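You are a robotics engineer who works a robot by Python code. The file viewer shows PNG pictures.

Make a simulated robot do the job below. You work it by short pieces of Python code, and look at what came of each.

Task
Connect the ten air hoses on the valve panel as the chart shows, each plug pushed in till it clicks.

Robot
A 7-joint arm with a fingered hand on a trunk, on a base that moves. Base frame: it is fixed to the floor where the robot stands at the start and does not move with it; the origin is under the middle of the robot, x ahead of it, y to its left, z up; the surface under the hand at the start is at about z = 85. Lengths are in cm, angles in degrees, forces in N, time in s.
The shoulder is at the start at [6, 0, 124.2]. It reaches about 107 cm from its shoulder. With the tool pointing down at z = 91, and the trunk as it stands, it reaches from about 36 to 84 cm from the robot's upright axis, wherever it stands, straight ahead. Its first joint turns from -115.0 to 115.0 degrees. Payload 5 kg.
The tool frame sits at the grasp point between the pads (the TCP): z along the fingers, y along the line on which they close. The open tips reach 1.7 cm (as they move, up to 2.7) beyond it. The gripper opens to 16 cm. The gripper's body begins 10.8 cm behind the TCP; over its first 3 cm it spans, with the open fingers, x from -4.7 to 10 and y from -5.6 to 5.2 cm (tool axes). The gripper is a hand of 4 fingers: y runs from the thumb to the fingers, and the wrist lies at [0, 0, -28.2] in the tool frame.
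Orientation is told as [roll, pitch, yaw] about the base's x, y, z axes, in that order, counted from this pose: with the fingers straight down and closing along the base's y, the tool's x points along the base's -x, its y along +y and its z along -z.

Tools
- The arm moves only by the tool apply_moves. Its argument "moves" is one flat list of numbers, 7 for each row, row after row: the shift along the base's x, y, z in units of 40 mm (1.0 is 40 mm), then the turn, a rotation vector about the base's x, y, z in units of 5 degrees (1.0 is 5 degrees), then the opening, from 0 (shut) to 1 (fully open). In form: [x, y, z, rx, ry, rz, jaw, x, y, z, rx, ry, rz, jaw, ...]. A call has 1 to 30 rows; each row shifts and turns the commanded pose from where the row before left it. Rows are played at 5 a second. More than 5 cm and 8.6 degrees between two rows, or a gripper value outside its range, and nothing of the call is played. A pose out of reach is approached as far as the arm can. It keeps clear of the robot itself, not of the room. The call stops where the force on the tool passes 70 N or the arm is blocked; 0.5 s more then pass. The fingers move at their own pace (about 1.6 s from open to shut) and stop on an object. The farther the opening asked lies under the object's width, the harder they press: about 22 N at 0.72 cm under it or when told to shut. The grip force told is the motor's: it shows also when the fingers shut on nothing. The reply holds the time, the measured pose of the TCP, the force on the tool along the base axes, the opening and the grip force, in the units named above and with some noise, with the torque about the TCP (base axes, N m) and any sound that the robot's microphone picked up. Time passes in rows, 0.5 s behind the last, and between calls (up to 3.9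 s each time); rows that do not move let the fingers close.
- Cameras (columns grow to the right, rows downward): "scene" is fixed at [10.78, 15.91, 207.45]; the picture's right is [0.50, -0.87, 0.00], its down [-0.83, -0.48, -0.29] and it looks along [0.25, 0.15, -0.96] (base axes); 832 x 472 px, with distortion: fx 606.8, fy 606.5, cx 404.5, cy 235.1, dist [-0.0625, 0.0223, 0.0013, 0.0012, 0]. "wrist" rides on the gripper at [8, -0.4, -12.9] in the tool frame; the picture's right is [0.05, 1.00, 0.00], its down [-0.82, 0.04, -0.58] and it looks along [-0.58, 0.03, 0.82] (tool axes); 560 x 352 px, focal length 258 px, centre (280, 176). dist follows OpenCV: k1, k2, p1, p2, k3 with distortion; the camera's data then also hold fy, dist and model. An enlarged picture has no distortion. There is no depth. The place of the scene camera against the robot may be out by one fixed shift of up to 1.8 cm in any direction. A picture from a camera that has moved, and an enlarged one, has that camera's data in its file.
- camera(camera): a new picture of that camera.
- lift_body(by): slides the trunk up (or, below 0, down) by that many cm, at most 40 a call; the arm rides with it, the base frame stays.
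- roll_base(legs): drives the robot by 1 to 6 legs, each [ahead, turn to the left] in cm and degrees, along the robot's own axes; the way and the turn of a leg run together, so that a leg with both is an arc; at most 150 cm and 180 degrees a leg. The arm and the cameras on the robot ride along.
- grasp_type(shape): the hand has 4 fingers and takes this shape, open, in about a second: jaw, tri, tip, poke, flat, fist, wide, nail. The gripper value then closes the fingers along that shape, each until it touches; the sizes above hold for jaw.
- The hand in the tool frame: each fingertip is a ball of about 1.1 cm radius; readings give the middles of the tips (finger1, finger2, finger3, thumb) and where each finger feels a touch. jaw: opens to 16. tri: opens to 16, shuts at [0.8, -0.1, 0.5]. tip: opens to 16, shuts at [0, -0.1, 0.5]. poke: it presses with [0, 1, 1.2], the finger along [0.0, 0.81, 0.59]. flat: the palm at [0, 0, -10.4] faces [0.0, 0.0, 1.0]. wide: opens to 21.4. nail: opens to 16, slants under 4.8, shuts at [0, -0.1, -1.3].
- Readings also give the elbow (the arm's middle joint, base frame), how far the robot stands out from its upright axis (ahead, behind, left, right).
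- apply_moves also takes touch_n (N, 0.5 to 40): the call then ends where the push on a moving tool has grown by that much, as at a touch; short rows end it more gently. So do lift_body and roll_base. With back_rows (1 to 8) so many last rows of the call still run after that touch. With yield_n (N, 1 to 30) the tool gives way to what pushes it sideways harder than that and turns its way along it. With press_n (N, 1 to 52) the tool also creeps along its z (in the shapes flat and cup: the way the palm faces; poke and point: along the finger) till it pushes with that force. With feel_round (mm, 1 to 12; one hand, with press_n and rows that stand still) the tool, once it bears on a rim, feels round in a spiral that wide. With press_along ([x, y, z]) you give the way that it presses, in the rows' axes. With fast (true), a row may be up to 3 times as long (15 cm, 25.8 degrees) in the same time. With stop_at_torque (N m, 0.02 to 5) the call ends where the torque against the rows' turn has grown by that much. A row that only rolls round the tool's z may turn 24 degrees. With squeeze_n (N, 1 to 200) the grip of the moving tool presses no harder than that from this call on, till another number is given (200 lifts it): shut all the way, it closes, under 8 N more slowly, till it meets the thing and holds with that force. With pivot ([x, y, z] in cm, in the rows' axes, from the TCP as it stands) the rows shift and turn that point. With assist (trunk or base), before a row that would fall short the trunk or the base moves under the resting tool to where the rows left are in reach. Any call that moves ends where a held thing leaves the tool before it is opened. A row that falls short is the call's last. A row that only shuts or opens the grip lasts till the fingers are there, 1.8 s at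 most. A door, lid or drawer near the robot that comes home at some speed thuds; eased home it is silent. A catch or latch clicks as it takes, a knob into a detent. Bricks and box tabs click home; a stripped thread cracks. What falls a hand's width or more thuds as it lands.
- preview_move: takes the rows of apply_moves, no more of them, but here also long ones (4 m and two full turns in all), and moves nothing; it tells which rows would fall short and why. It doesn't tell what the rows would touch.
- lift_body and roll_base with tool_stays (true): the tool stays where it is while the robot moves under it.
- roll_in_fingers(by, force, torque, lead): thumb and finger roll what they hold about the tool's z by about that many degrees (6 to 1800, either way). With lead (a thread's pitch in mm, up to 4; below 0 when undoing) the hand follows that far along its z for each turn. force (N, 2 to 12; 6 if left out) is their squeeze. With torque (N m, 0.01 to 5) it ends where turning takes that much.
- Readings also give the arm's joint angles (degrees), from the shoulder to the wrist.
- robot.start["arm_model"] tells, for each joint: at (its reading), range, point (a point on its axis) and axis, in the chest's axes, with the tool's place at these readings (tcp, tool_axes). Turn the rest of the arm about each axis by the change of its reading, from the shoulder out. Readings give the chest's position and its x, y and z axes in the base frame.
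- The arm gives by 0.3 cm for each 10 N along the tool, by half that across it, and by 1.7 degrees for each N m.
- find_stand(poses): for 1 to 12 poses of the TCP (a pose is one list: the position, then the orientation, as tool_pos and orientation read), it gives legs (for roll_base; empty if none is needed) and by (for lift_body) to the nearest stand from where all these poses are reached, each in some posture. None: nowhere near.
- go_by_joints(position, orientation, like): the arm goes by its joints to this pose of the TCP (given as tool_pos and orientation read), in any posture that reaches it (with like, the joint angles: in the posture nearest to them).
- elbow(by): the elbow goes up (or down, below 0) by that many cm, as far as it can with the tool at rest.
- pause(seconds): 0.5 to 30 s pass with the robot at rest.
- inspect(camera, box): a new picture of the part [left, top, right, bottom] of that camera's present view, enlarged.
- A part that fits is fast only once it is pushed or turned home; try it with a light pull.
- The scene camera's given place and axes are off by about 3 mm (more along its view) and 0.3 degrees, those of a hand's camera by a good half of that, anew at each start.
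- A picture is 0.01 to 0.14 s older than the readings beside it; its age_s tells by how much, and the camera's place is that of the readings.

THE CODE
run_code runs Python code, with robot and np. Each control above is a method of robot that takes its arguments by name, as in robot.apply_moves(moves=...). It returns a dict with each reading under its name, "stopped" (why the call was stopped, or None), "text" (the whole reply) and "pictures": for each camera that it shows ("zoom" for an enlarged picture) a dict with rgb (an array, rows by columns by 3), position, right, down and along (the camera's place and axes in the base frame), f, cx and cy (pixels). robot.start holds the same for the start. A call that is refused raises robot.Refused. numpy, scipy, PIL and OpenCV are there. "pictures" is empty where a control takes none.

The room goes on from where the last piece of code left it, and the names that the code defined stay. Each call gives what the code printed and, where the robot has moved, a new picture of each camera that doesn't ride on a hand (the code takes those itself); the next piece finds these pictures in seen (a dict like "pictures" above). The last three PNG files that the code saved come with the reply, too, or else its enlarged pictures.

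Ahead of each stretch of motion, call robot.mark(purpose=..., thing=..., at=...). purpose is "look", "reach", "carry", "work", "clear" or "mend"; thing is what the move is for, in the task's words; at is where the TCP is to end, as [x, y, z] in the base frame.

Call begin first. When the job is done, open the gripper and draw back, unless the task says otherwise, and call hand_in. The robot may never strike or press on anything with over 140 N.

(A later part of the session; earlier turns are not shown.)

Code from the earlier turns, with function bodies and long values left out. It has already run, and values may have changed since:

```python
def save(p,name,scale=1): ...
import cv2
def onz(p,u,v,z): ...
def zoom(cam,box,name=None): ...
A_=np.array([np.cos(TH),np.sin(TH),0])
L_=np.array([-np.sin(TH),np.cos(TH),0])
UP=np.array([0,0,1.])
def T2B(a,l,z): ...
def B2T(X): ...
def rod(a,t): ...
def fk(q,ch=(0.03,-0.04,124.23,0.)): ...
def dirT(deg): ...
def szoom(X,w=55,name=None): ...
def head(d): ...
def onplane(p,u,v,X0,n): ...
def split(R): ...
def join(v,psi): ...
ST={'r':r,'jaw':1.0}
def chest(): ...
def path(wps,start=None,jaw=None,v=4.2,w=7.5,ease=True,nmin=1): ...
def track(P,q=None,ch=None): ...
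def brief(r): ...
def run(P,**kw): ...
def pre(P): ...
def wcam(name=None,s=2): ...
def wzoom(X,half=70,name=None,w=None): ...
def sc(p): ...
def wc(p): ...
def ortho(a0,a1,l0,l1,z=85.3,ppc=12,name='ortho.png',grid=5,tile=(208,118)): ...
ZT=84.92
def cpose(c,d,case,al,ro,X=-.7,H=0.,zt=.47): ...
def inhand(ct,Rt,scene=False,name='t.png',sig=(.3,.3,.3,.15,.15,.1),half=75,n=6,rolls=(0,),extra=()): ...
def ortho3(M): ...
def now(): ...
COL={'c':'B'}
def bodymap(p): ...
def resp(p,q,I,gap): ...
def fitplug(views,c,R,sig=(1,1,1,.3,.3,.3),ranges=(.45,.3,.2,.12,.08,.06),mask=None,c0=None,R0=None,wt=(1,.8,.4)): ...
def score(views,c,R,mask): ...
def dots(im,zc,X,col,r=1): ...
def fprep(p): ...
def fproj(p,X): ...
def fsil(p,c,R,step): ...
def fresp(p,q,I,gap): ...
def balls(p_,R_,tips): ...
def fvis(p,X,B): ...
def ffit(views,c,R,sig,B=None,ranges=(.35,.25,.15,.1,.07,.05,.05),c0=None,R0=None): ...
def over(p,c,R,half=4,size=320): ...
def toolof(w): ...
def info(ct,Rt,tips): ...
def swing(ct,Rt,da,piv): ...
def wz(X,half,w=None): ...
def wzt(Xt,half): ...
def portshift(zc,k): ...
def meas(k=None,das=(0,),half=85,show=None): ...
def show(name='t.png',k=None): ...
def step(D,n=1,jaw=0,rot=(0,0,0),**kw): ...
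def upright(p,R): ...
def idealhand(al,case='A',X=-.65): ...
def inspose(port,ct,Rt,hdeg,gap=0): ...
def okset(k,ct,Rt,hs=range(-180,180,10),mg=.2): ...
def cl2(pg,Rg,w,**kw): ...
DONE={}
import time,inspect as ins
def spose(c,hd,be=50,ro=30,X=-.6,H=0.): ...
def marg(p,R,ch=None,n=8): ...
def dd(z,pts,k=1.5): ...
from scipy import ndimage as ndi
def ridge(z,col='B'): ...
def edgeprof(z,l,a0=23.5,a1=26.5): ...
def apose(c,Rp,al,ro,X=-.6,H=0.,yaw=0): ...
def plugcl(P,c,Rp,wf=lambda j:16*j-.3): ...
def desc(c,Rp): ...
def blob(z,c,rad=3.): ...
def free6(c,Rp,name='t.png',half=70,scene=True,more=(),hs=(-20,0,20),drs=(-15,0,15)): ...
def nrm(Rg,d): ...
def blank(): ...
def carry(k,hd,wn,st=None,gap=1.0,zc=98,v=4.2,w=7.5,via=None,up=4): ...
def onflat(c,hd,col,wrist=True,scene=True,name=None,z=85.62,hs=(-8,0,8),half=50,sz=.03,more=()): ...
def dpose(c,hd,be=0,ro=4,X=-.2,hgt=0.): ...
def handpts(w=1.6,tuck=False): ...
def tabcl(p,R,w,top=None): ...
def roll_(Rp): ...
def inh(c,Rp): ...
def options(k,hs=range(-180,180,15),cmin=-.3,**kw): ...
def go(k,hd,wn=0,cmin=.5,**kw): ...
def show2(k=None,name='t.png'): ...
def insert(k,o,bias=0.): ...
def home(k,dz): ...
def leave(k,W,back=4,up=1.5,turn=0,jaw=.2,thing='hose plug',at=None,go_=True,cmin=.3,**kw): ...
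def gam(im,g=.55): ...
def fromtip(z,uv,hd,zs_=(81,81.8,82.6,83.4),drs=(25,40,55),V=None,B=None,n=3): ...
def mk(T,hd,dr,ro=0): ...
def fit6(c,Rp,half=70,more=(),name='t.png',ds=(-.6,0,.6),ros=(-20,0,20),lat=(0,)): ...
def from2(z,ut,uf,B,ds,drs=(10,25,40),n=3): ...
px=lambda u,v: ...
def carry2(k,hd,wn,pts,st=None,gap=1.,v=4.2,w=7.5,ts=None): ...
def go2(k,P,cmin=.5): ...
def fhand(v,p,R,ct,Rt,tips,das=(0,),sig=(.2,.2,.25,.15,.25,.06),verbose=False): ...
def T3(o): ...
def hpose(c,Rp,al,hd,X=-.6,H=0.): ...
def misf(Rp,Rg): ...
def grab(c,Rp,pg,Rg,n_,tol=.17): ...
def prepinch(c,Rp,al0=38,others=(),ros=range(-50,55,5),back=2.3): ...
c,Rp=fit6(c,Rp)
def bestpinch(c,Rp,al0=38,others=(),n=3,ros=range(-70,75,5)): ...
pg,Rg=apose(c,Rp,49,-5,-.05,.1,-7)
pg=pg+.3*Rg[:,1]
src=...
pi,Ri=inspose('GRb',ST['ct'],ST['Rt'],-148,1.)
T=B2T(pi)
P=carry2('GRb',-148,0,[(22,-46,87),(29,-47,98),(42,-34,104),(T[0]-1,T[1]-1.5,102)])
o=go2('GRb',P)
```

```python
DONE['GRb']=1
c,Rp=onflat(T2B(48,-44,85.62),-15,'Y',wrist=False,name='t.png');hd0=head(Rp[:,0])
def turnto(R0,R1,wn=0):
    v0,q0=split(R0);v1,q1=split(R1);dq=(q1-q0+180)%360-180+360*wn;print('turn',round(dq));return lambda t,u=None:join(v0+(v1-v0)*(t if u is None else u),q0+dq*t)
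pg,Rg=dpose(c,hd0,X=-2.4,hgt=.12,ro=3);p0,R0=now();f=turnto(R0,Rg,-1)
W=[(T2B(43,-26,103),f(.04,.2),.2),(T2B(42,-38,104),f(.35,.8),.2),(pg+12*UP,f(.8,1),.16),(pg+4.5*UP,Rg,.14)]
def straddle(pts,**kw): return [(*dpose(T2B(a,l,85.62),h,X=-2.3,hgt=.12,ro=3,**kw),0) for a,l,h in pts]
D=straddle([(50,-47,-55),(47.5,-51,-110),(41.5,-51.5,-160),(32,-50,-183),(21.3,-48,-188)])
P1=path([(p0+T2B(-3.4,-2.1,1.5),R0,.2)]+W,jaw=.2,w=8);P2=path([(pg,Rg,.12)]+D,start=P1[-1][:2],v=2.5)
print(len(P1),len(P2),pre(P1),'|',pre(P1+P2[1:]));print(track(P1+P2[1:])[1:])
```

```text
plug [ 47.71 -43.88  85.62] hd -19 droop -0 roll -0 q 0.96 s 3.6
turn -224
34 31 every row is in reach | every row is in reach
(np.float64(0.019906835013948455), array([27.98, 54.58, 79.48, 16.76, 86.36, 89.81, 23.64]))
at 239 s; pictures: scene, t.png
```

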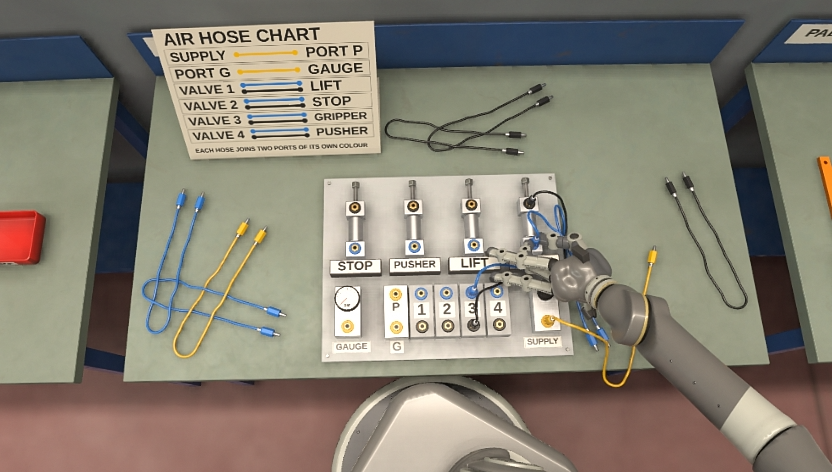

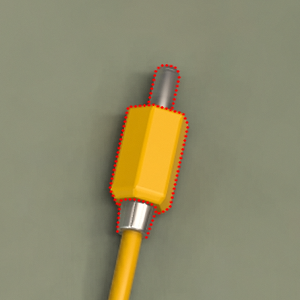

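```python
r=leave('GRb',W,thing='yellow hose plug',at=pg,w=8)
if r: c,Rp=onflat(c,hd0,'Y',scene=False,name='t.png')
```

```text
34 [0.8, 1.4, 4.6, 8.0, 9, 9, 9, 9, 9, 9, 9, 9, 9, 9, 9, 9, 9, 9, 9, 9, 9, 9, 9, 9, 9, 9, 9, 9, 9, 8.6, 7.1, 5.5, 4.7] every row is in reach
t 243.4 T [ 42.97 -39.68 103.7 ] o [4.5, -0.1, -44.8] F [0.3, 0.3, 1.1] M [-0.01, -0.06, -0.03] w 3.33 g 0.1 q [ 52  46  48 110 -58  49 -38] stop: None
   | joints allow a turn about the tool's z of: [330.0, -140.0]
t 247.0 T [ 45.32 -43.14  91.78] o [3.1, 0.2, -168.1] F [-0.2, -0.1, 1.3] M [0.02, 0.01, 0.0] w 2.24 g 0.1 q [ 25  55  17  97 -42  37  81] stop: None
   | joints allow a turn about the tool's z of: [180.0, -260.0]
plug [ 47.69 -43.79  85.59] hd -20 droop 1 roll 2 q 0.93 s 3.4
at 247 s; pictures: scene, t.png
```

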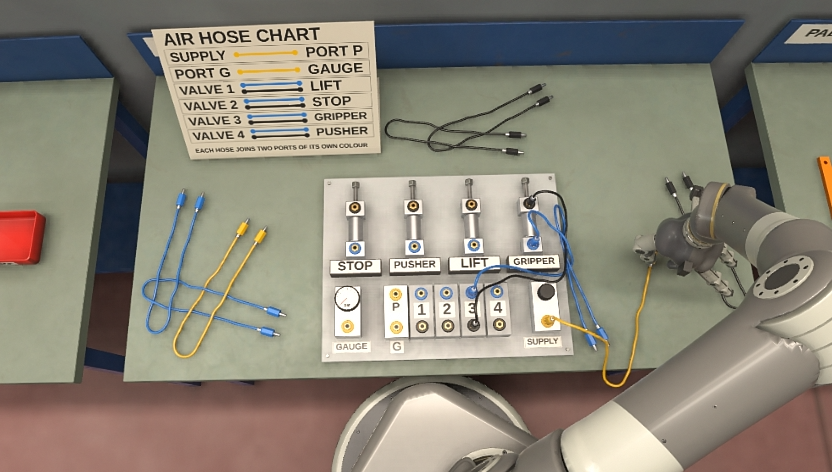

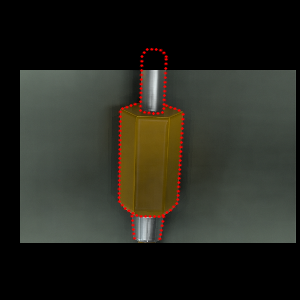

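```python
pg,Rg=dpose(c,head(Rp[:,0]),X=-2.4,hgt=.12,ro=3)
r=run(path([(pg,Rg,.11)],v=1.8));r=step([0,0,0],1,0,squeeze_n=4);brief(r)
D=straddle([(50,-46.5,-50),(48,-50.5,-105),(42,-51,-155),(34,-49.5,-178)])
robot.mark(purpose='carry',thing='yellow hose plug to the bench edge',at=T2B(23.6,-47,87.2).tolist())
P=path(D,start=(pg,Rg),jaw=0,v=2.5,w=8);print(pre(P));r=run(P);z=wzt([0,0,2],200);save(z,'t.png',1)
```

```text
t 248.2 T [ 45.36 -42.91  87.24] o [2.8, 0.2, -167.8] F [-1.0, -0.1, -0.7] M [0.02, 0.0, -0.01] w 1.7 g 0.0 q [ 23  60  15  95 -42  33  84] stop: None
   | joints allow a turn about the tool's z of: [170.0, -270.0]
t 249.7 T [ 45.34 -42.89  87.29] o [3.0, 0.2, -167.9] F [-0.1, -0.1, -0.5] M [0.0, -0.03, 0.02] w 0.0 g 3.0 q [ 23  60  15  95 -42  33  84] stop: None
   | mean force: [-0.06, -0.14, 0.22]
   | touch: [-, [0.23, 0.14, 1.0], -, [0.31, -0.32, 1.14]]
   | joints allow a turn about the tool's z of: [170.0, -270.0]
every row is in reach
t 254.6 T [ 36.26 -49.12  87.25] o [2.9, 0.1, 33.4] F [0.1, 0.6, 1.1] M [-0.02, 0.01, 0.02] w 0.0 g 2.8 q [  4  64 -28  93  35  44 167] stop: None
   | joints allow a turn about the tool's z of: [30.0, -360.0]
at 255 s; pictures: scene, t.png
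```

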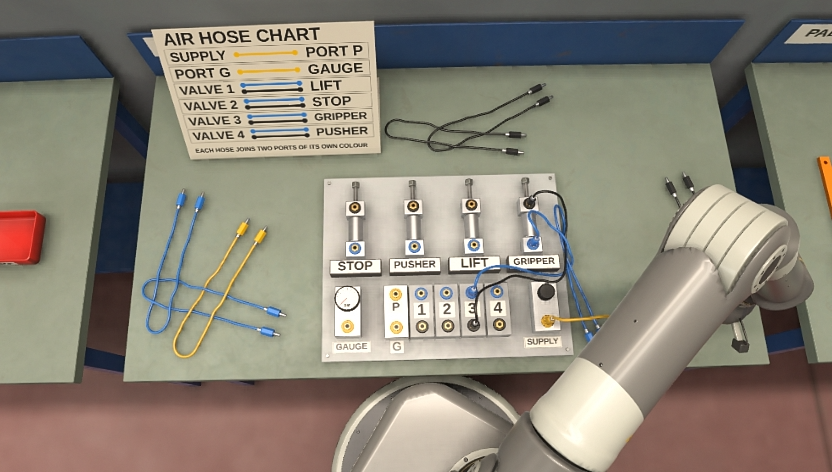

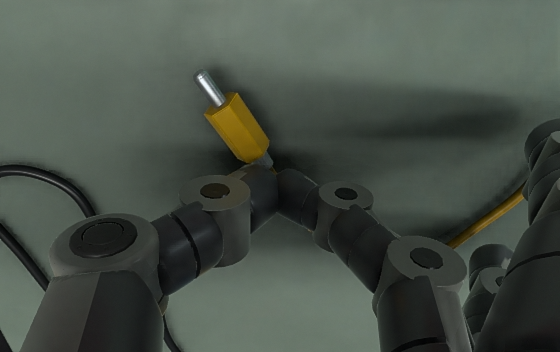

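```python
D=straddle([(27,-48.5,-182),(20.9,-48,-184)]);P=path(D,start=(P[-1][0],P[-1][1]),jaw=0,v=2.3);print(pre(P));r=run(P)
def find(c,hd,dr=20,rad=4,name='t.png'):
    z=wc(wzoom(c,140));c0=onz(z,*blob(z,c,rad),c[2]);p,R=now();B=balls(p,R,ST['r']['fingertips']);z=wc(wzoom(c0,75))
    res=[ffit([z],c0+s*dirT(hd),mk((0,0,0),hd+h,dr,ro)[1],(.8,.8,.8,.3,.3,.3),B,ranges=(.6,.45,.3,.2,.15,.1,.07,.05)) for h in (-35,-15,0,15,35) for s in (-.5,.3) for ro in (0,30)]
    o=max(res,key=lambda o:o[3]);return fit6(o[0],o[1],name=name,half=75)
c,Rp=find(T2B(21.3,-48.5,84.4),-165)
```

```text
every row is in reach
t 256.5 T [ 23.22 -47.7   87.29] o [3.0, -0.1, 27.6] F [0.4, 0.3, -0.1] M [0.02, 0.0, 0.03] w 0.0 g 4.0 q [ 12  60 -30 108  49  38 149] stop: None
   | joints allow a turn about the tool's z of: [40.0, -360.0]
plug [ 20.8  -48.64  85.04] hd -126 droop 22 roll -9 q 0.04 s 0.5 2nd [ 21.11 -48.83  83.9 ]
at 258 s; pictures: scene, t.png
```

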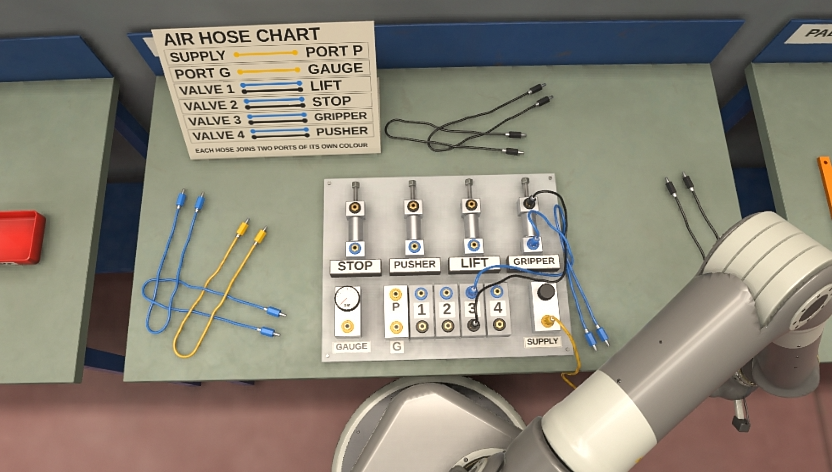

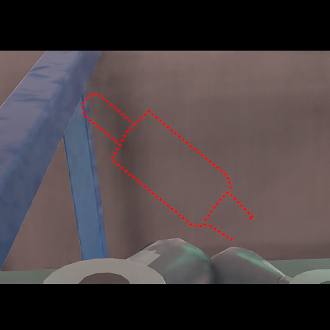

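```python
w=wcam('t.png',1.6)
```

```text
at 262 s; pictures: t.png
```

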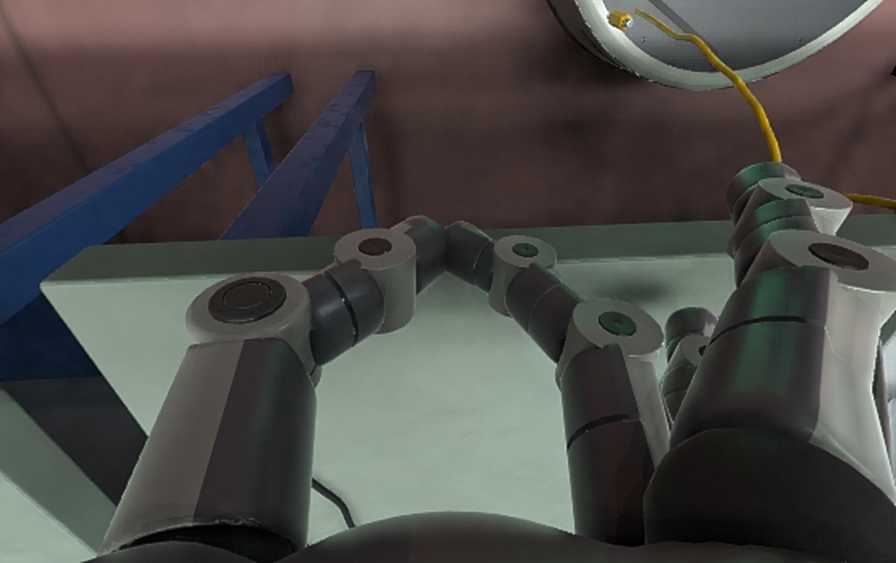

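```python
COL['c']='Y'
for i in range(3):
    z=wc(robot.inspect(camera='wrist',box=[350,0,490,88])['pictures']['zoom']);m=fprep(z)[...,0]>30;D_=cv2.distanceTransform(m.astype(np.uint8),cv2.DIST_L2,5);v,u=np.unravel_index(D_.argmax(),D_.shape);print(u,v,D_.max(),'depth',z['f']*.72/D_.max());time.sleep(2)
save(z,'t.png');print([B2T(onz(z,u,v,zz)) for zz in (45,50,55,60)],B2T(z['position']),z['f'])
```

```text
524 351 11.984499 depth 61.934002
511 351 12.384499 depth 59.93363
211 118 15.393799 depth 48.21734
[array([ 21.09, -22.08,  45.  ]), array([ 20.55, -24.46,  50.  ]), array([ 20.02, -26.85,  55.  ]), array([ 19.48, -29.23,  60.  ])] [ 15.19 -48.33 100.02] 1030.9
at 269 s; pictures: t.png
```

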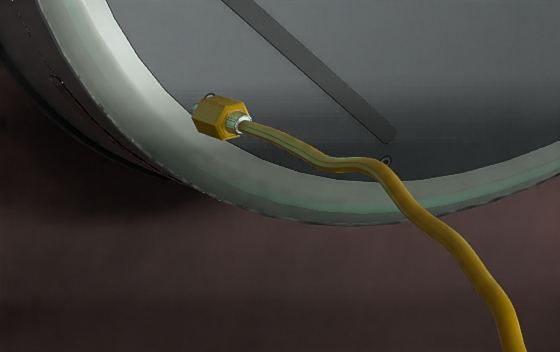

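```python
def armcl(Q,ch=None,zmin=30):
    """least gap between forearm or upper arm (7 cm radius) and the bench top or what stands on it"""
    o=[]
    for q in Q:
        x,Rr,Pj,Ax=fk(q,chest() if ch is None else ch);E,Wr=Pj[3],x-28.2*Rr[:,2];X=np.r_[np.linspace(Pj[1],E,8),np.linspace(E,Wr,10)];T=np.c_[X@A_,X@L_,X[:,2]]
        o.append((np.sqrt(np.maximum(0,24.6-T[:,0])**2+np.maximum(0,np.abs(T[:,1])-65)**2+np.maximum(0,T[:,2]-90)**2)-7).min())
    return np.round(o,0)
c,Rp=mk((20,-26.6,54),180,85)
for hd in (-110,-125,-140):
    pg,Rg,n_=hpose(c,Rp,36,hd);p0,R0=now();f=turnto(R0,Rg)
    P=path([(T2B(15,-48,88),f(.15),.18),(T2B(12,-42,72),f(.7),.18),(pg+7*n_+2*UP,Rg,.2),(pg,Rg,.2)]);Q,e,m=track(P)
    print(hd,[float(round(tabcl(p,R,2.9),0)) for p,R,j in P[::2]],armcl(Q)[::2],round(e,1),m.round(),pre(P))
blank()
```

```text
turn 72
-110 [1.0, 7.0, 9.0, 9.0, 8.0, 6.0, 4.0, 1.0, -1.0] [19. 21. 19. 14. 10.  7.  5.  2.] 0.0 [ 66.  48. 115.  38. 115. 110.  28.] every row is in reach
turn 58
-125 [1.0, 6.0, 10.0, 9.0, 9.0, 7.0, 5.0, 1.0] [19. 21. 18. 14. 12. 11.  8.  5.] 0.0 [ 62.  49. 115.  38. 114. 116.  28.] every row is in reach
turn 43
-140 [1.0, 6.0, 10.0, 10.0, 10.0, 9.0, 6.0, 2.0] [19. 21. 18. 15. 15. 14.  9.] 0.0 [ 58.  50. 116.  37. 102. 119.  28.] every row is in reach
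at 269 s; pictures: scene, t.png
```

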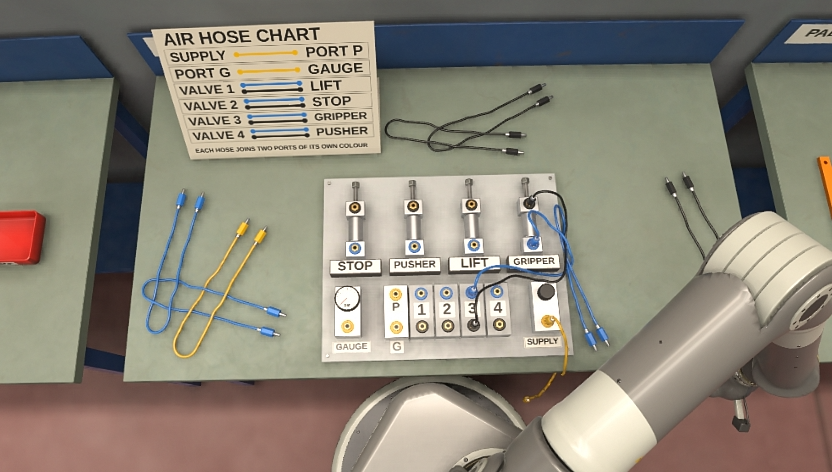

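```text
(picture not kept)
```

```python
def blob0(z):
    m=fprep(z)[...,0]>30;m[:8]=0;m[-8:]=0;m[:,:8]=0;m[:,-8:]=0;D_=cv2.distanceTransform(m.astype(np.uint8),cv2.DIST_L2,5);yy,xx=np.nonzero(D_>.8*D_.max());return xx.mean(),yy.mean()
for i in range(2):
    z=wc(robot.inspect(camera='wrist',box=[350,0,490,88])['pictures']['zoom']);zs=sc(zoom('scene',[490,378,570,424]));c=T3([(z,*blob0(z)),(zs,*blob0(zs))]);print(B2T(c))
Rp=mk((0,0,0),180,85)[1];pg,Rg,n_=hpose(c,Rp,36,-135);p0,R0=now();f=turnto(R0,Rg)
P=path([(T2B(15,-48,88),f(.15),.18),(T2B(12,-42,72),f(.7),.18),(pg+8*n_+1*UP,Rg,.25)]);t=pre(P);print(len(P),t)
robot.mark(purpose='mend',thing='yellow hose plug that slid off the edge',at=pg.tolist())
if t.startswith('every'):
    r=run(P[:9]);print(armcl([r['joint angles']]),B2T(r['elbow']));Q=track(P[8:])[0];print(armcl(Q))
    if armcl(Q).min()>4: r=run(P[8:]);print(armcl([r['joint angles']]))
w=wcam('t.png',1.3)
```

```text
[ 20.69 -22.4   45.76]
[ 20.69 -22.4   45.75]
turn 48
16 would fall short: row 14, 15 (row 14: the arm would meet the robot's body; short by 4.0 cm and 1.0 degrees; the last pose is in reach with the trunk moved by -10.0 cm; with assist the robot looks for a place from which the rows are in reach)
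at 269 s; pictures: scene, t.png
```

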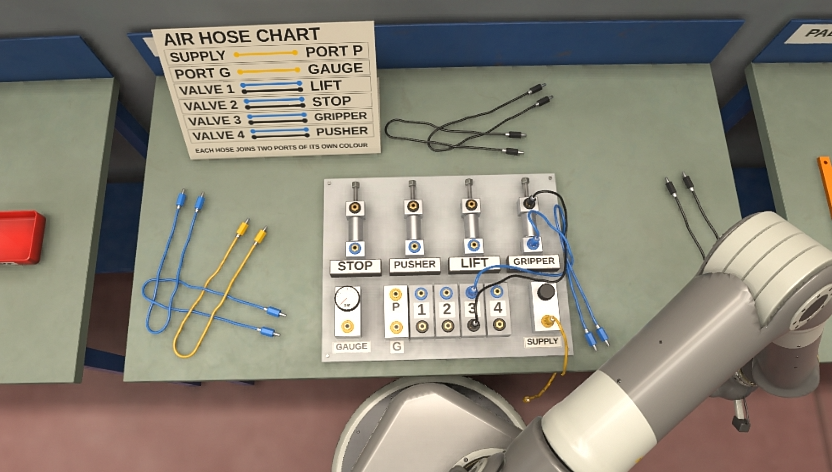

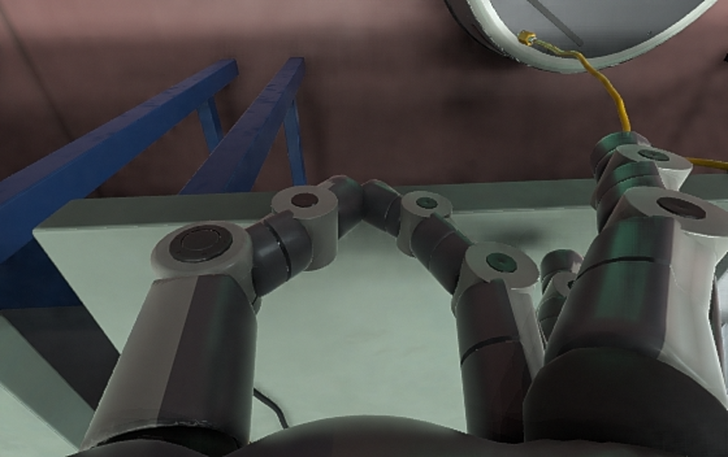

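```python
for hd,al in ((-100,36),(-115,36),(-100,45),(-115,45),(-85,40)):
    pg,Rg,n_=hpose(c,Rp,al,hd);f=turnto(R0,Rg)
    P=path([(T2B(15,-48,88),f(.15),.18),(T2B(13,-42,68),f(.7),.18),(pg+8*n_+1*UP,Rg,.25),(pg,Rg,.2)]);Q,e,m=track(P);print(hd,al,armcl(Q)[::3],round(e,1),m.round(),pre(P))
blank()
```

```text
turn 82
-100 36 [19. 20. 12.  5.  3. -1.] 0.0 [ 68.  31. 114.  35. 115. 100.  28.] would fall short: row 13, 14, 15 (row 13: the arm would meet the robot's body; short by 2.8 cm and 3.0 degrees; the last pose is in reach with the trunk moved by -10.0 cm; with assist the robot looks for a place from which the rows are in reach)
turn 67
-115 36 [19. 20. 11.  8.  7.  3.] 0.0 [ 65.  35. 115.  38. 115. 110.  28.] would fall short: row 13, 14, 15 (row 13: the arm would meet the robot's body; short by 4.1 cm and 4.0 degrees; the last pose is in reach with the trunk moved by -10.0 cm; with assist the robot looks for a place from which the rows are in reach)
turn 82
-100 45 [19. 20. 12.  6.  3. -1.] 1.9 [ 65.  17. 114.  10. 116.  73.  28.] would fall short: row 12, 13, 14, 15 (row 12: the arm would meet the robot's body; short by 2.2 cm and 3.0 degrees; the last pose is in reach with the trunk moved by -15.0 cm; with assist the robot looks for a place from which the rows are in reach)
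turn 67
-115 45 [19. 20. 12.  9.  9.  5.] 0.0 [ 60.  23. 115.  21. 115.  85.  28.] would fall short: row 12, 13, 14 (row 12: the arm would meet the robot's body; short by 4.2 cm and 4.0 degrees; the last pose is in reach with the trunk moved by -15.0 cm; with assist the robot looks for a place from which the rows are in reach)
turn 97
-85 40 [19. 20. 13.  3. -1. -6. -7.] 1.5 [ 73.  21. 114.  10. 116.  75.  28.] would fall short: row 13, 14, 15, 16 (row 13: the arm would meet the robot's body; short by 0.6 cm and 1.0 degrees; the last pose is in reach with the trunk moved by -10.0 cm; with assist the robot looks for a place from which the rows are in reach)
at 269 s; pictures: scene, t.png
```

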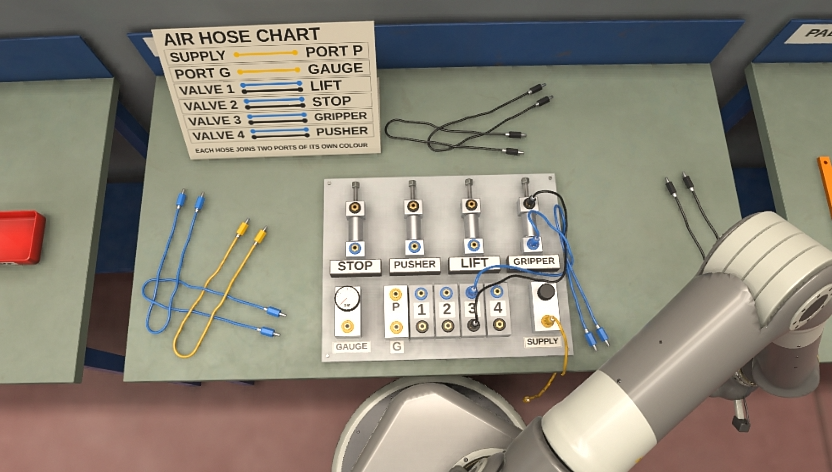

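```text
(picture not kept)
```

```python
pg,Rg,n_=hpose(c,Rp,36,-130);f=turnto(R0,Rg)
P=path([(T2B(15,-47,88),f(.2),.18),(T2B(13,-38,74),f(.85),.2),(pg+8*n_+21*UP,Rg,.25)]);t=pre(P);print(len(P),t,armcl(track(P)[0]))
if t.startswith('every'): r=run(P);print(armcl([r['joint angles']]),B2T(r['elbow']))
w=wcam('t.png',1.3)
```

```text
turn 53
13 every row is in reach [19. 20. 21. 21. 20. 18. 16. 15. 14. 13. 11. 11.]
t 272.2 T [ 15.16 -28.67  68.26] o [4.5, -32.7, 78.5] F [0.0, -0.2, -0.9] M [0.01, -0.03, -0.02] w 3.82 g 0.1 q [ 56  85  -1 102  37  33  79] stop: None
   | joints allow a turn about the tool's z of: [120.0, -330.0]
[11.] [  7.   -41.9  131.42]
at 272 s; pictures: scene, t.png
```

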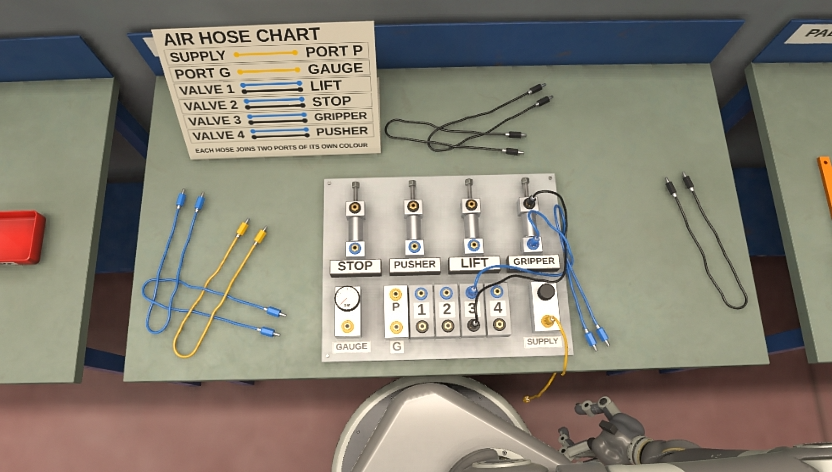

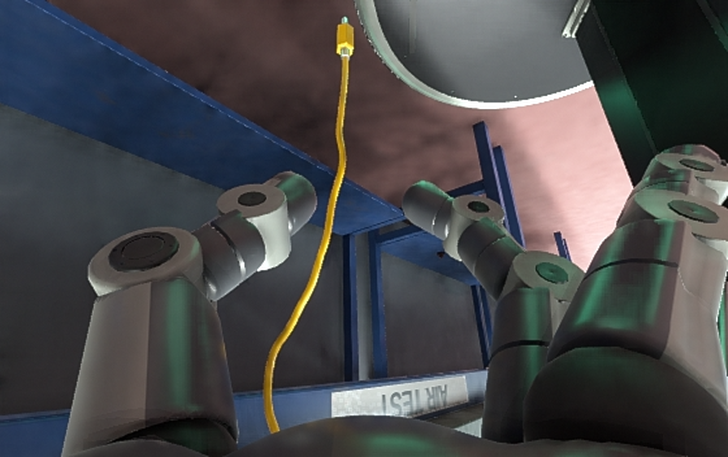

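```python
r=robot.lift_body(by=-16);ST['r']=r;brief(r)
P=path([(pg+3.5*n_,Rg,.2)],v=2.5);t=pre(P);print(t)
if t.startswith('every'):
    r=run(P);z=wc(wzoom(c,110));u,v=blob(z,c,4);c=onplane(z,u,v,c,n_);c,Rp=fit6(c,Rp,lat=(-.3,.3),ds=(-1,0,1))
```

```text
t 274.9 T [ 15.26 -28.68  52.19] o [4.6, -32.7, 78.5] F [-0.7, 0.1, 0.3] M [0.01, 0.01, -0.03] w 3.82 g 0.1 q [ 55  85  -1 101  38  33  78] stop: None
every row is in reach
t 276.2 T [ 18.16 -25.17  46.82] o [4.7, -32.6, 79.0] F [0.1, 0.1, 0.6] M [0.04, 0.02, -0.01] w 3.33 g 0.2 q [54 94  2 97 42 28 78] stop: None
   | joints allow a turn about the tool's z of: [120.0, -330.0]
plug [ 20.87 -22.8   47.4 ] hd -139 droop 87 roll -29 q 0.96 s 3.7 2nd [ 20.88 -22.79  47.39]
at 276 s; pictures: scene, t.png
```

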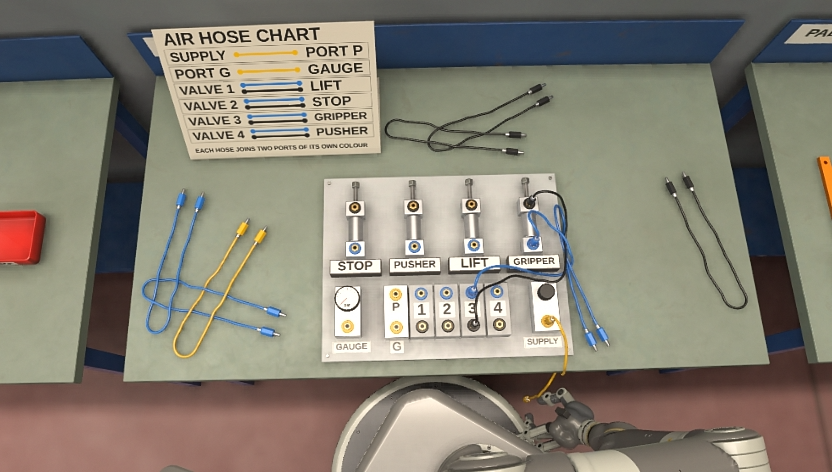

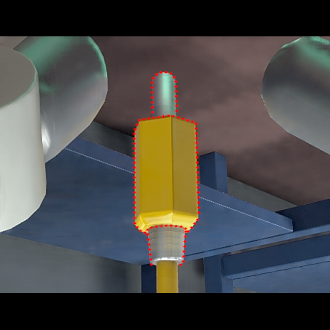

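```python
hd=min(range(-150,-110,3),key=lambda h:misf(Rp,hpose(c,Rp,35,h)[1])+.3*abs(h+130));pg,Rg,n_=hpose(c,Rp,35,hd);print(hd,misf(Rp,Rg),pre(path([(pg,Rg,.15)])))
if grab(c,Rp,pg,Rg,n_): print(okset('P',ST['ct'],ST['Rt']))
```

```text
-141 1.0238294138674462 every row is in reach
t 277.7 T [ 20.6  -22.71  48.46] o [0.3, -31.9, 70.4] F [0.1, 0.5, 0.8] M [-0.03, 0.02, -0.02] w 2.4 g 0.0 q [ 72  95  14 107  54   8  71] stop: None
   | joints allow a turn about the tool's z of: [130.0, -360.0]
c [ 0.48 -0.1   0.82] alpha 33.0 side -0.3 pinch X -0.55 H -0.20 q 0.96 tilt 1.0 
w 0.91 g 21.9 ['touch: [-, [0.02, 0.91, 0.51], -, [-0.01, -0.61, 0.42]]']
c [ 0.4  -0.04  0.84] alpha 33.8 side -2.7 pinch X -0.47 H -0.18 q 0.98 tilt 3.0 
-120..140
at 279 s; pictures: scene, t.png
```

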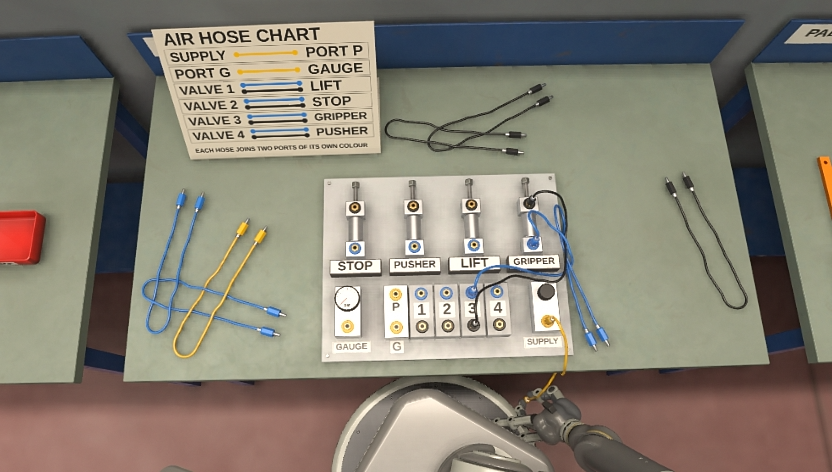

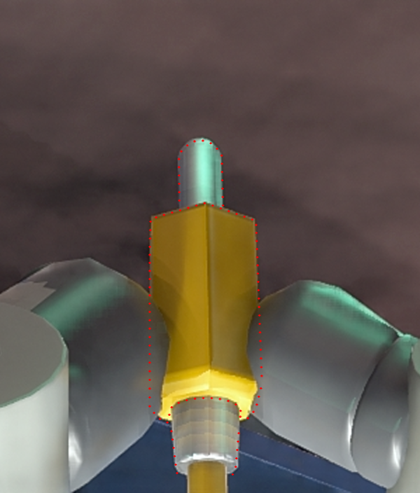

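```python
pi,Ri=inspose('P',ST['ct'],ST['Rt'],40,1.);robot.mark(purpose='carry',thing='yellow hose plug to port P',at=pi.tolist())
r=robot.lift_body(by=18);ST['r']=r;p0,R0=now();f=turnto(R0,Ri,1 if turnto(R0,Ri) and (split(Ri)[1]-split(R0)[1]+180)%360-180<0 else 0)
P=path([(T2B(16,-30,78),f(.05),0),(T2B(17,-34,97),f(.25),0),(T2B(29,-20,105),f(.55),0),(T2B(31,2,103),f(.8),0),(pi+3*UP,f(.97),0),(pi,Ri,0)],w=8)
Q,e,m=track(P);print(len(P),[float(round(tabcl(p,R,1.4),0)) for p,R,j in P[::3]],armcl(Q)[::3],round(e,1),m.round(),pre(P));blank()
```

```text
turn 176
turn 176
29 [1.0, 5.0, 6.0, 11.0, 15.0, 18.0, 18.0, 16.0, 14.0, 9.0] [ 9. 16. 24. 31. 34. 36. 35. 33. 29. 21.] 0.6 [ 40.  36. 129.   1. 113.  98.  65.] would fall short: row 19 (row 19: joint 4 at its end (1 is at the shoulder); short by 2.0 cm and 4.0 degrees; another posture of the arm reaches the last pose; with assist the robot looks for a place from which the rows are in reach)
at 282 s; pictures: scene, t.png
```

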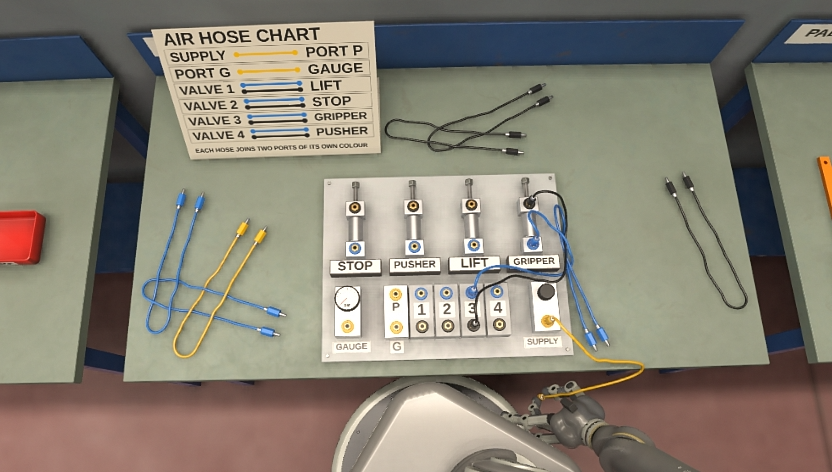

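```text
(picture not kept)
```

```python
P=path([(T2B(16,-29,78),f(.05),0),(T2B(17,-32,97),f(.27),0),(T2B(31,-20,105),f(.6),0),(T2B(34,2,103),f(.82),0),(pi+3*UP,f(.97),0),(pi,Ri,0)],w=8)
o=go2('P',P)
```

```text
29 clear 2.8 every row is in reach
t 287.9 T [40.38  9.9  94.65] o [2.8, -33.9, -113.9] F [0.5, -0.5, 0.2] M [0.0, -0.04, 0.0] w 0.91 g 22.4 q [-47  56  13 102 -40  68  79] stop: None
   | touch: [-, [0.05, 0.79, 0.65], -, [0.06, -0.64, 0.38]]
   | joints allow a turn about the tool's z of: [160.0, -260.0]
c [ 0.34 -0.06  1.06] alpha 36.6 side -2.6 pinch X -0.62 H 0.02 q 0.89 tilt 2.5  | tip-port [ 0.12 -0.04  0.8 ] portshift [ 0.05 -0.05 -0.03] 0.83
at 288 s; pictures: scene, t.png
```

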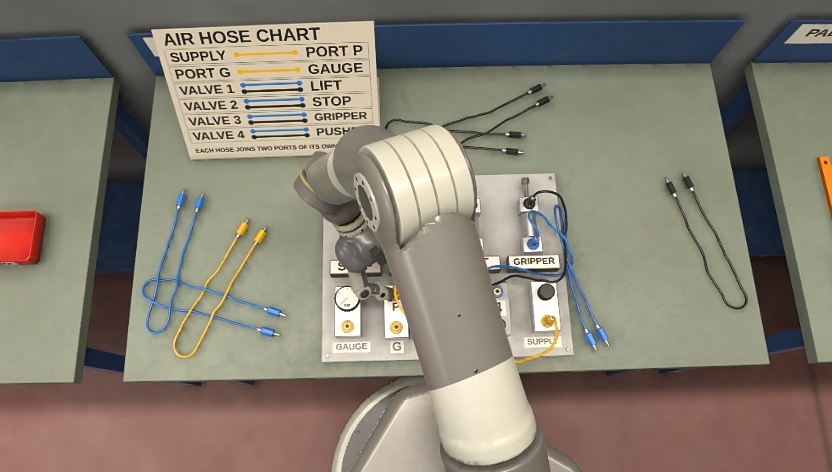

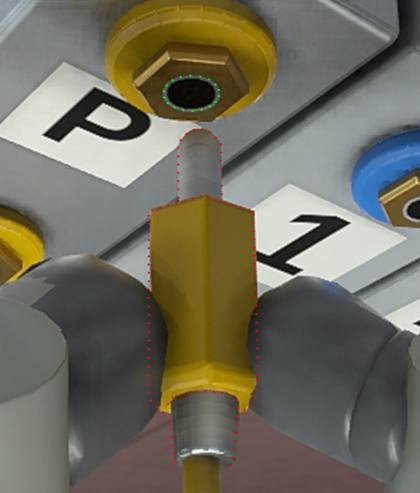

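```python
print(insert('P',o,bias=-.03));ortho(22,66,-42,-12,ppc=16,name='ortho.png')
```

```text
enter depth 0.51 F [0.5, -0.8, 4.7] None
push F [-1.1, -0.2, 14.5] snap True None ['heard: snap']
pull F [0.3, 0.0, -10.0]
c [ 0.34 -0.07  1.2 ] alpha 37.6 side -2.4 pinch X -0.73 H 0.13 q 0.59 tilt 1.7  | tip-port [ 0.02 -0.06 -1.51] portshift [ 0.01 -0.   -0.01] 0.00
True
at 291 s; pictures: scene, t.png, ortho.png
```

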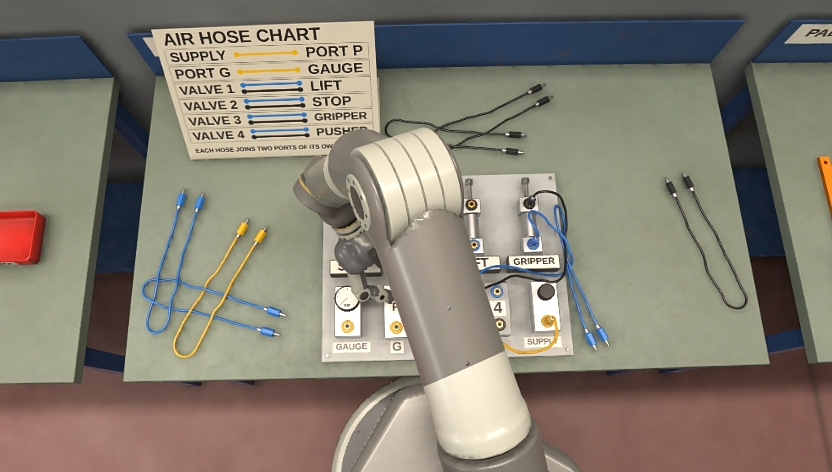

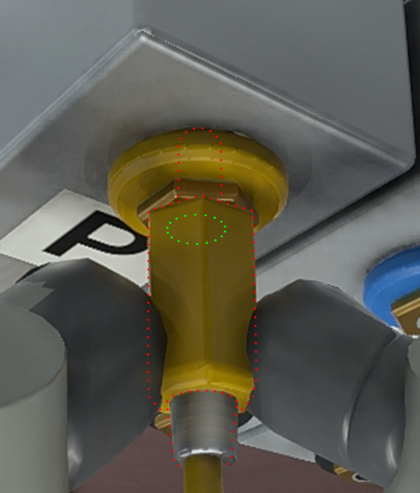

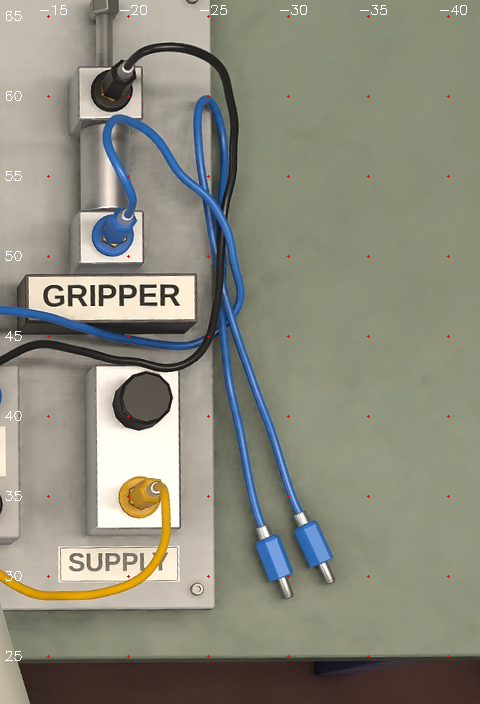

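```python
ortho(23,68,22,66,ppc=19,name='t.png')
```

```text
at 291 s; pictures: t.png
```

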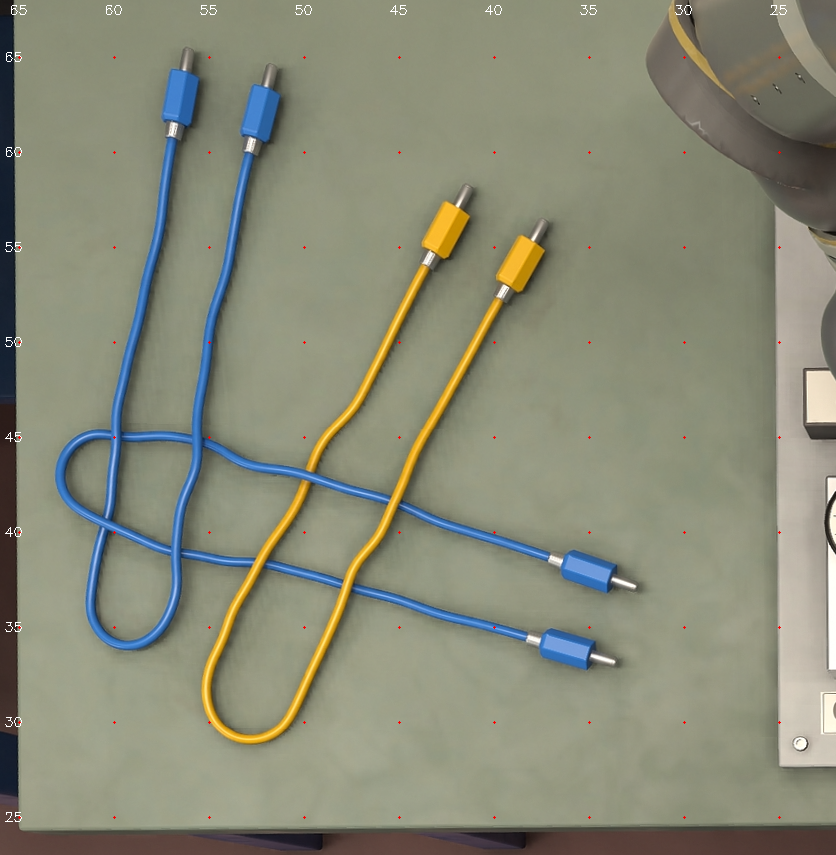

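```python
c,Rp=onflat(T2B(54.2,38.5,85.62),-28,'Y',wrist=False,name='t.png');hd0=head(Rp[:,0])
pg,Rg=dpose(c,hd0-5,X=-2.4,hgt=.12,ro=3);p0,R0=now();f=turnto(R0,Rg,1);h=dirT(40)
W=[(T2B(48,17,103),f(.04,.3),.2),(T2B(50,28,104),f(.4,.9),.2),(pg+13*UP,f(.85,1),.16),(pg+4.5*UP,Rg,.13)]
D=straddle([(55,34.5,-65),(51.5,30.3,-120),(45,29.3,-170),(34,29.3,-180),(21.3,30.5,-186)])
P1=path([(p0+4*h+1.5*UP,R0,.2)]+W,jaw=.2,w=14);P2=path([(pg,Rg,.12)]+D,start=P1[-1][:2],v=2.5,w=8)
print(len(P1),len(P2),pre(P1),'|',pre(P1+P2[1:]));print(track(P1+P2[1:])[1:]);print([[x for x in cl2(p,R,.1) if x[1]!='T'][0][:2] for p,R,j in P2[::3]])
for l in (26,30,36,45,55):
    z=szoom(T2B(24.6,l,ZT),25);aa,pr=edgeprof(z,l);g=pr[:,1];print(l,round(aa[np.argmax(np.diff(ndi.gaussian_filter1d(g,1)))],2),end='; ')
```

```text
plug [53.96 38.55 85.62] hd -30 droop -0 roll 3 q 0.81 s 3.4
turn 290
26 31 would fall short: row 25 (row 25: joint 7 at its end (1 is at the shoulder); short by 0.8 cm and 4.0 degrees; another posture of the arm reaches the last pose; with assist the robot looks for a place from which the rows are in reach) | would fall short: row 14 (row 14: joint 7 at its end (1 is at the shoulder); short by 2.1 cm and 5.0 degrees; another posture of the arm reaches the last pose; with assist the robot looks for a place from which the rows are in reach)
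(np.float64(1.1736589831440645), array([20.38, 62.51, 92.55, 19.1 , 74.04, 85.09,  1.  ]))
[(5.6, 'b6'), (3.3, 'b0'), (3.8, 'b0'), (5.5, 'b0'), (6.2, 'b0'), (3.8, 'b0'), (2.4, 'b0'), (0.8, 'b6'), (0.8, 'b4'), (1.7, 'b0'), (4.2, 'b0')]
26 24.5; 30 24.5; 36 24.45; 45 24.4; 55 24.35;
at 291 s; pictures: scene, t.png
```

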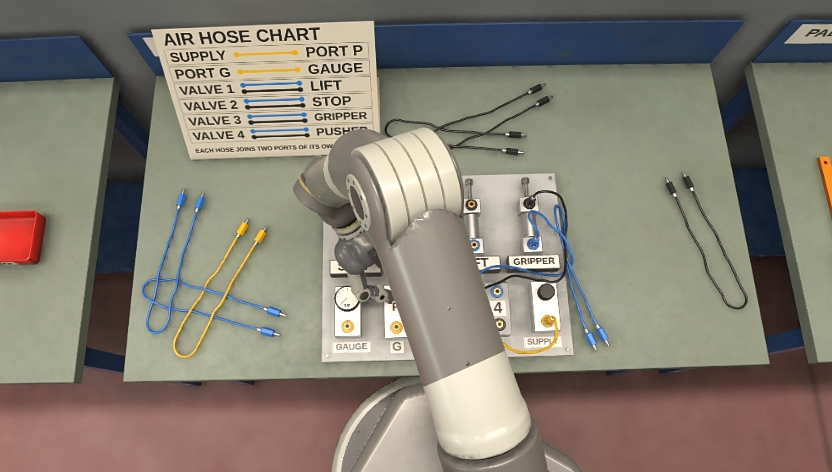

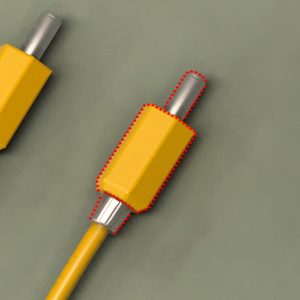

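```python
src=ins.getsource(leave).replace("cmin=.3,**kw","cmin=.3,fast=False,**kw").replace("return run(P)","return run(P,**(dict(fast=True) if fast else {}))");exec(src)
pg,Rg=dpose(c,hd0,X=-2.55,hgt=.12,ro=3);Q_=rod(UP,np.radians(-19));piv=pg+Rg@np.array([0,-.15,.47]);pg,Rg=piv+Q_@(pg-piv),Q_@Rg;f=turnto(R0,Rg,1)
W=[(T2B(48,17,103),f(.04,.3),.2),(T2B(50,28,104),f(.4,.9),.2),(pg+13*UP,f(.85,1),.16),(pg+4.5*UP,Rg,.13)]
r=leave('P',W,thing='yellow hose plug',at=pg,w=13,fast=True)
if r: c,Rp=onflat(c,hd0,'Y',scene=False,name='t.png',half=65)
```

```text
turn 276
27 [1.7, 2.3, 5.6, 9, 9, 9.0, 8.6, 8.7, 8.3, 8.6, 9, 9, 9, 9, 9, 9, 9, 9, 9, 9, 9, 9, 9, 9, 6.3, 4.7] every row is in reach
t 298.6 T [51.48 39.69 91.87] o [3.1, 0.2, 162.5] F [0.4, -0.6, 0.6] M [-0.01, 0.02, 0.02] w 1.96 g 0.0 q [ -46   76   48   76  -78   67 -164] stop: None
   | joints allow a turn about the tool's z of: [360.0, 0.0]
plug [53.97 38.1  85.61] hd -30 droop 1 roll -4 q 0.88 s 3.4
at 299 s; pictures: scene, t.png
```

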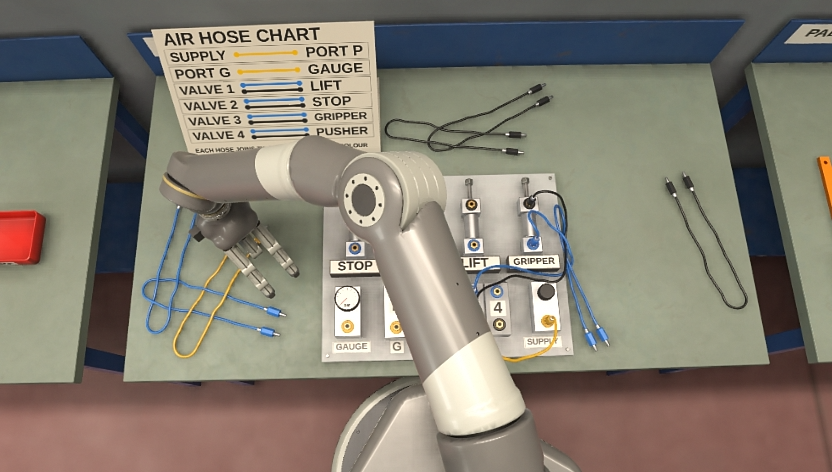

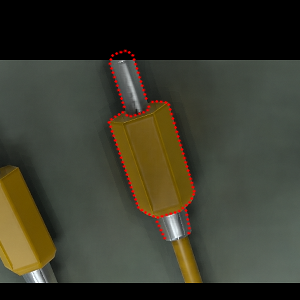

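```python
pg,Rg=dpose(c,head(Rp[:,0]),X=-2.55,hgt=.12,ro=3);piv=pg+Rg@np.array([0,-.15,.47]);pg,Rg=piv+Q_@(pg-piv),Q_@Rg
r=run(path([(pg,Rg,.11)],v=1.8));r=step([0,0,0],1,0,squeeze_n=4);brief(r)
D=straddle([(54.5,34,-70),(51,30.2,-125),(45,29.1,-170),(31,29.1,-182)])
robot.mark(purpose='carry',thing='yellow hose plug to the bench edge',at=T2B(23.7,30,87.2).tolist())
P=path(D,start=(pg,Rg),jaw=0,v=2.5,w=8);t=pre(P);print(t)
if t.startswith('every'): r=run(P)
w=wcam('t.png',1.2)
```

```text
t 299.7 T [51.53 39.5  87.04] o [3.2, 0.2, 162.4] F [0.5, -0.7, -1.2] M [0.01, -0.03, -0.03] w 1.82 g 0.1 q [ -47   81   47   73  -80   65 -164] stop: None
   | joints allow a turn about the tool's z of: [360.0, 0.0]
t 301.0 T [51.62 39.47 87.18] o [3.2, 0.2, 162.4] F [0.1, -0.1, 0.3] M [-0.02, 0.01, -0.03] w 0.0 g 2.6 q [ -47   81   47   73  -80   65 -164] stop: None
   | mean force: [-0.02, 0.13, 0.16]
   | joints allow a turn about the tool's z of: [360.0, 0.0]
every row is in reach
t 305.9 T [33.21 29.29 87.29] o [3.2, 0.0, 29.2] F [0.7, -0.1, 0.4] M [-0.01, -0.01, 0.02] w 0.0 g 3.6 q [-48  61  32 120 -96  29  26] stop: None
   | joints allow a turn about the tool's z of: [180.0, -190.0]
at 306 s; pictures: scene, t.png
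```

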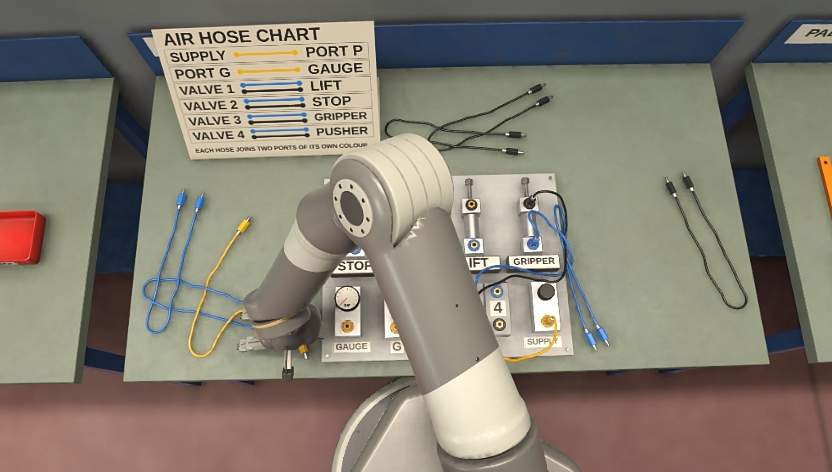

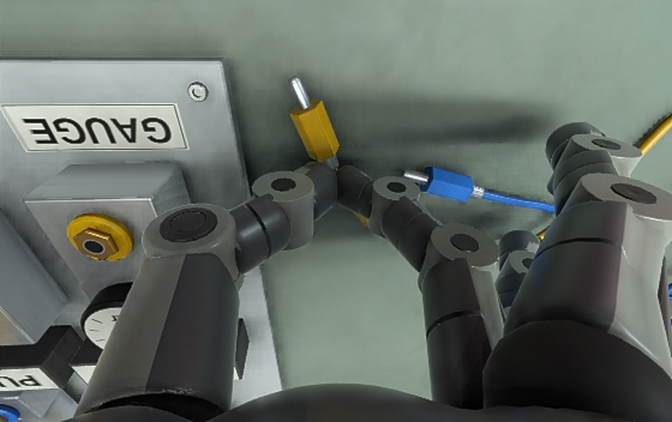

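```python
D=straddle([(27,30,-190),(21.3,32.3,-195)]);P=path(D,start=(P[-1][0],P[-1][1]),jaw=0,v=2);r=run(P);w=wcam('w.png',1.2)
c,Rp=find(T2B(21.5,31.5,84.6),-170)
```

```text
t 307.9 T [23.36 31.97 87.25] o [2.9, 0.3, 16.2] F [0.2, -0.3, -0.3] M [-0.01, 0.03, 0.0] w 0.0 g 3.9 q [ -56   63   37  126 -110   36   60] stop: None
   | joints allow a turn about the tool's z of: [150.0, -320.0]
plug [22.58 30.32 83.73] hd -157 droop 19 roll 28 q 0.99 s 3.6 2nd [22.55 30.34 83.82]
at 308 s; pictures: scene, w.png, t.png
```

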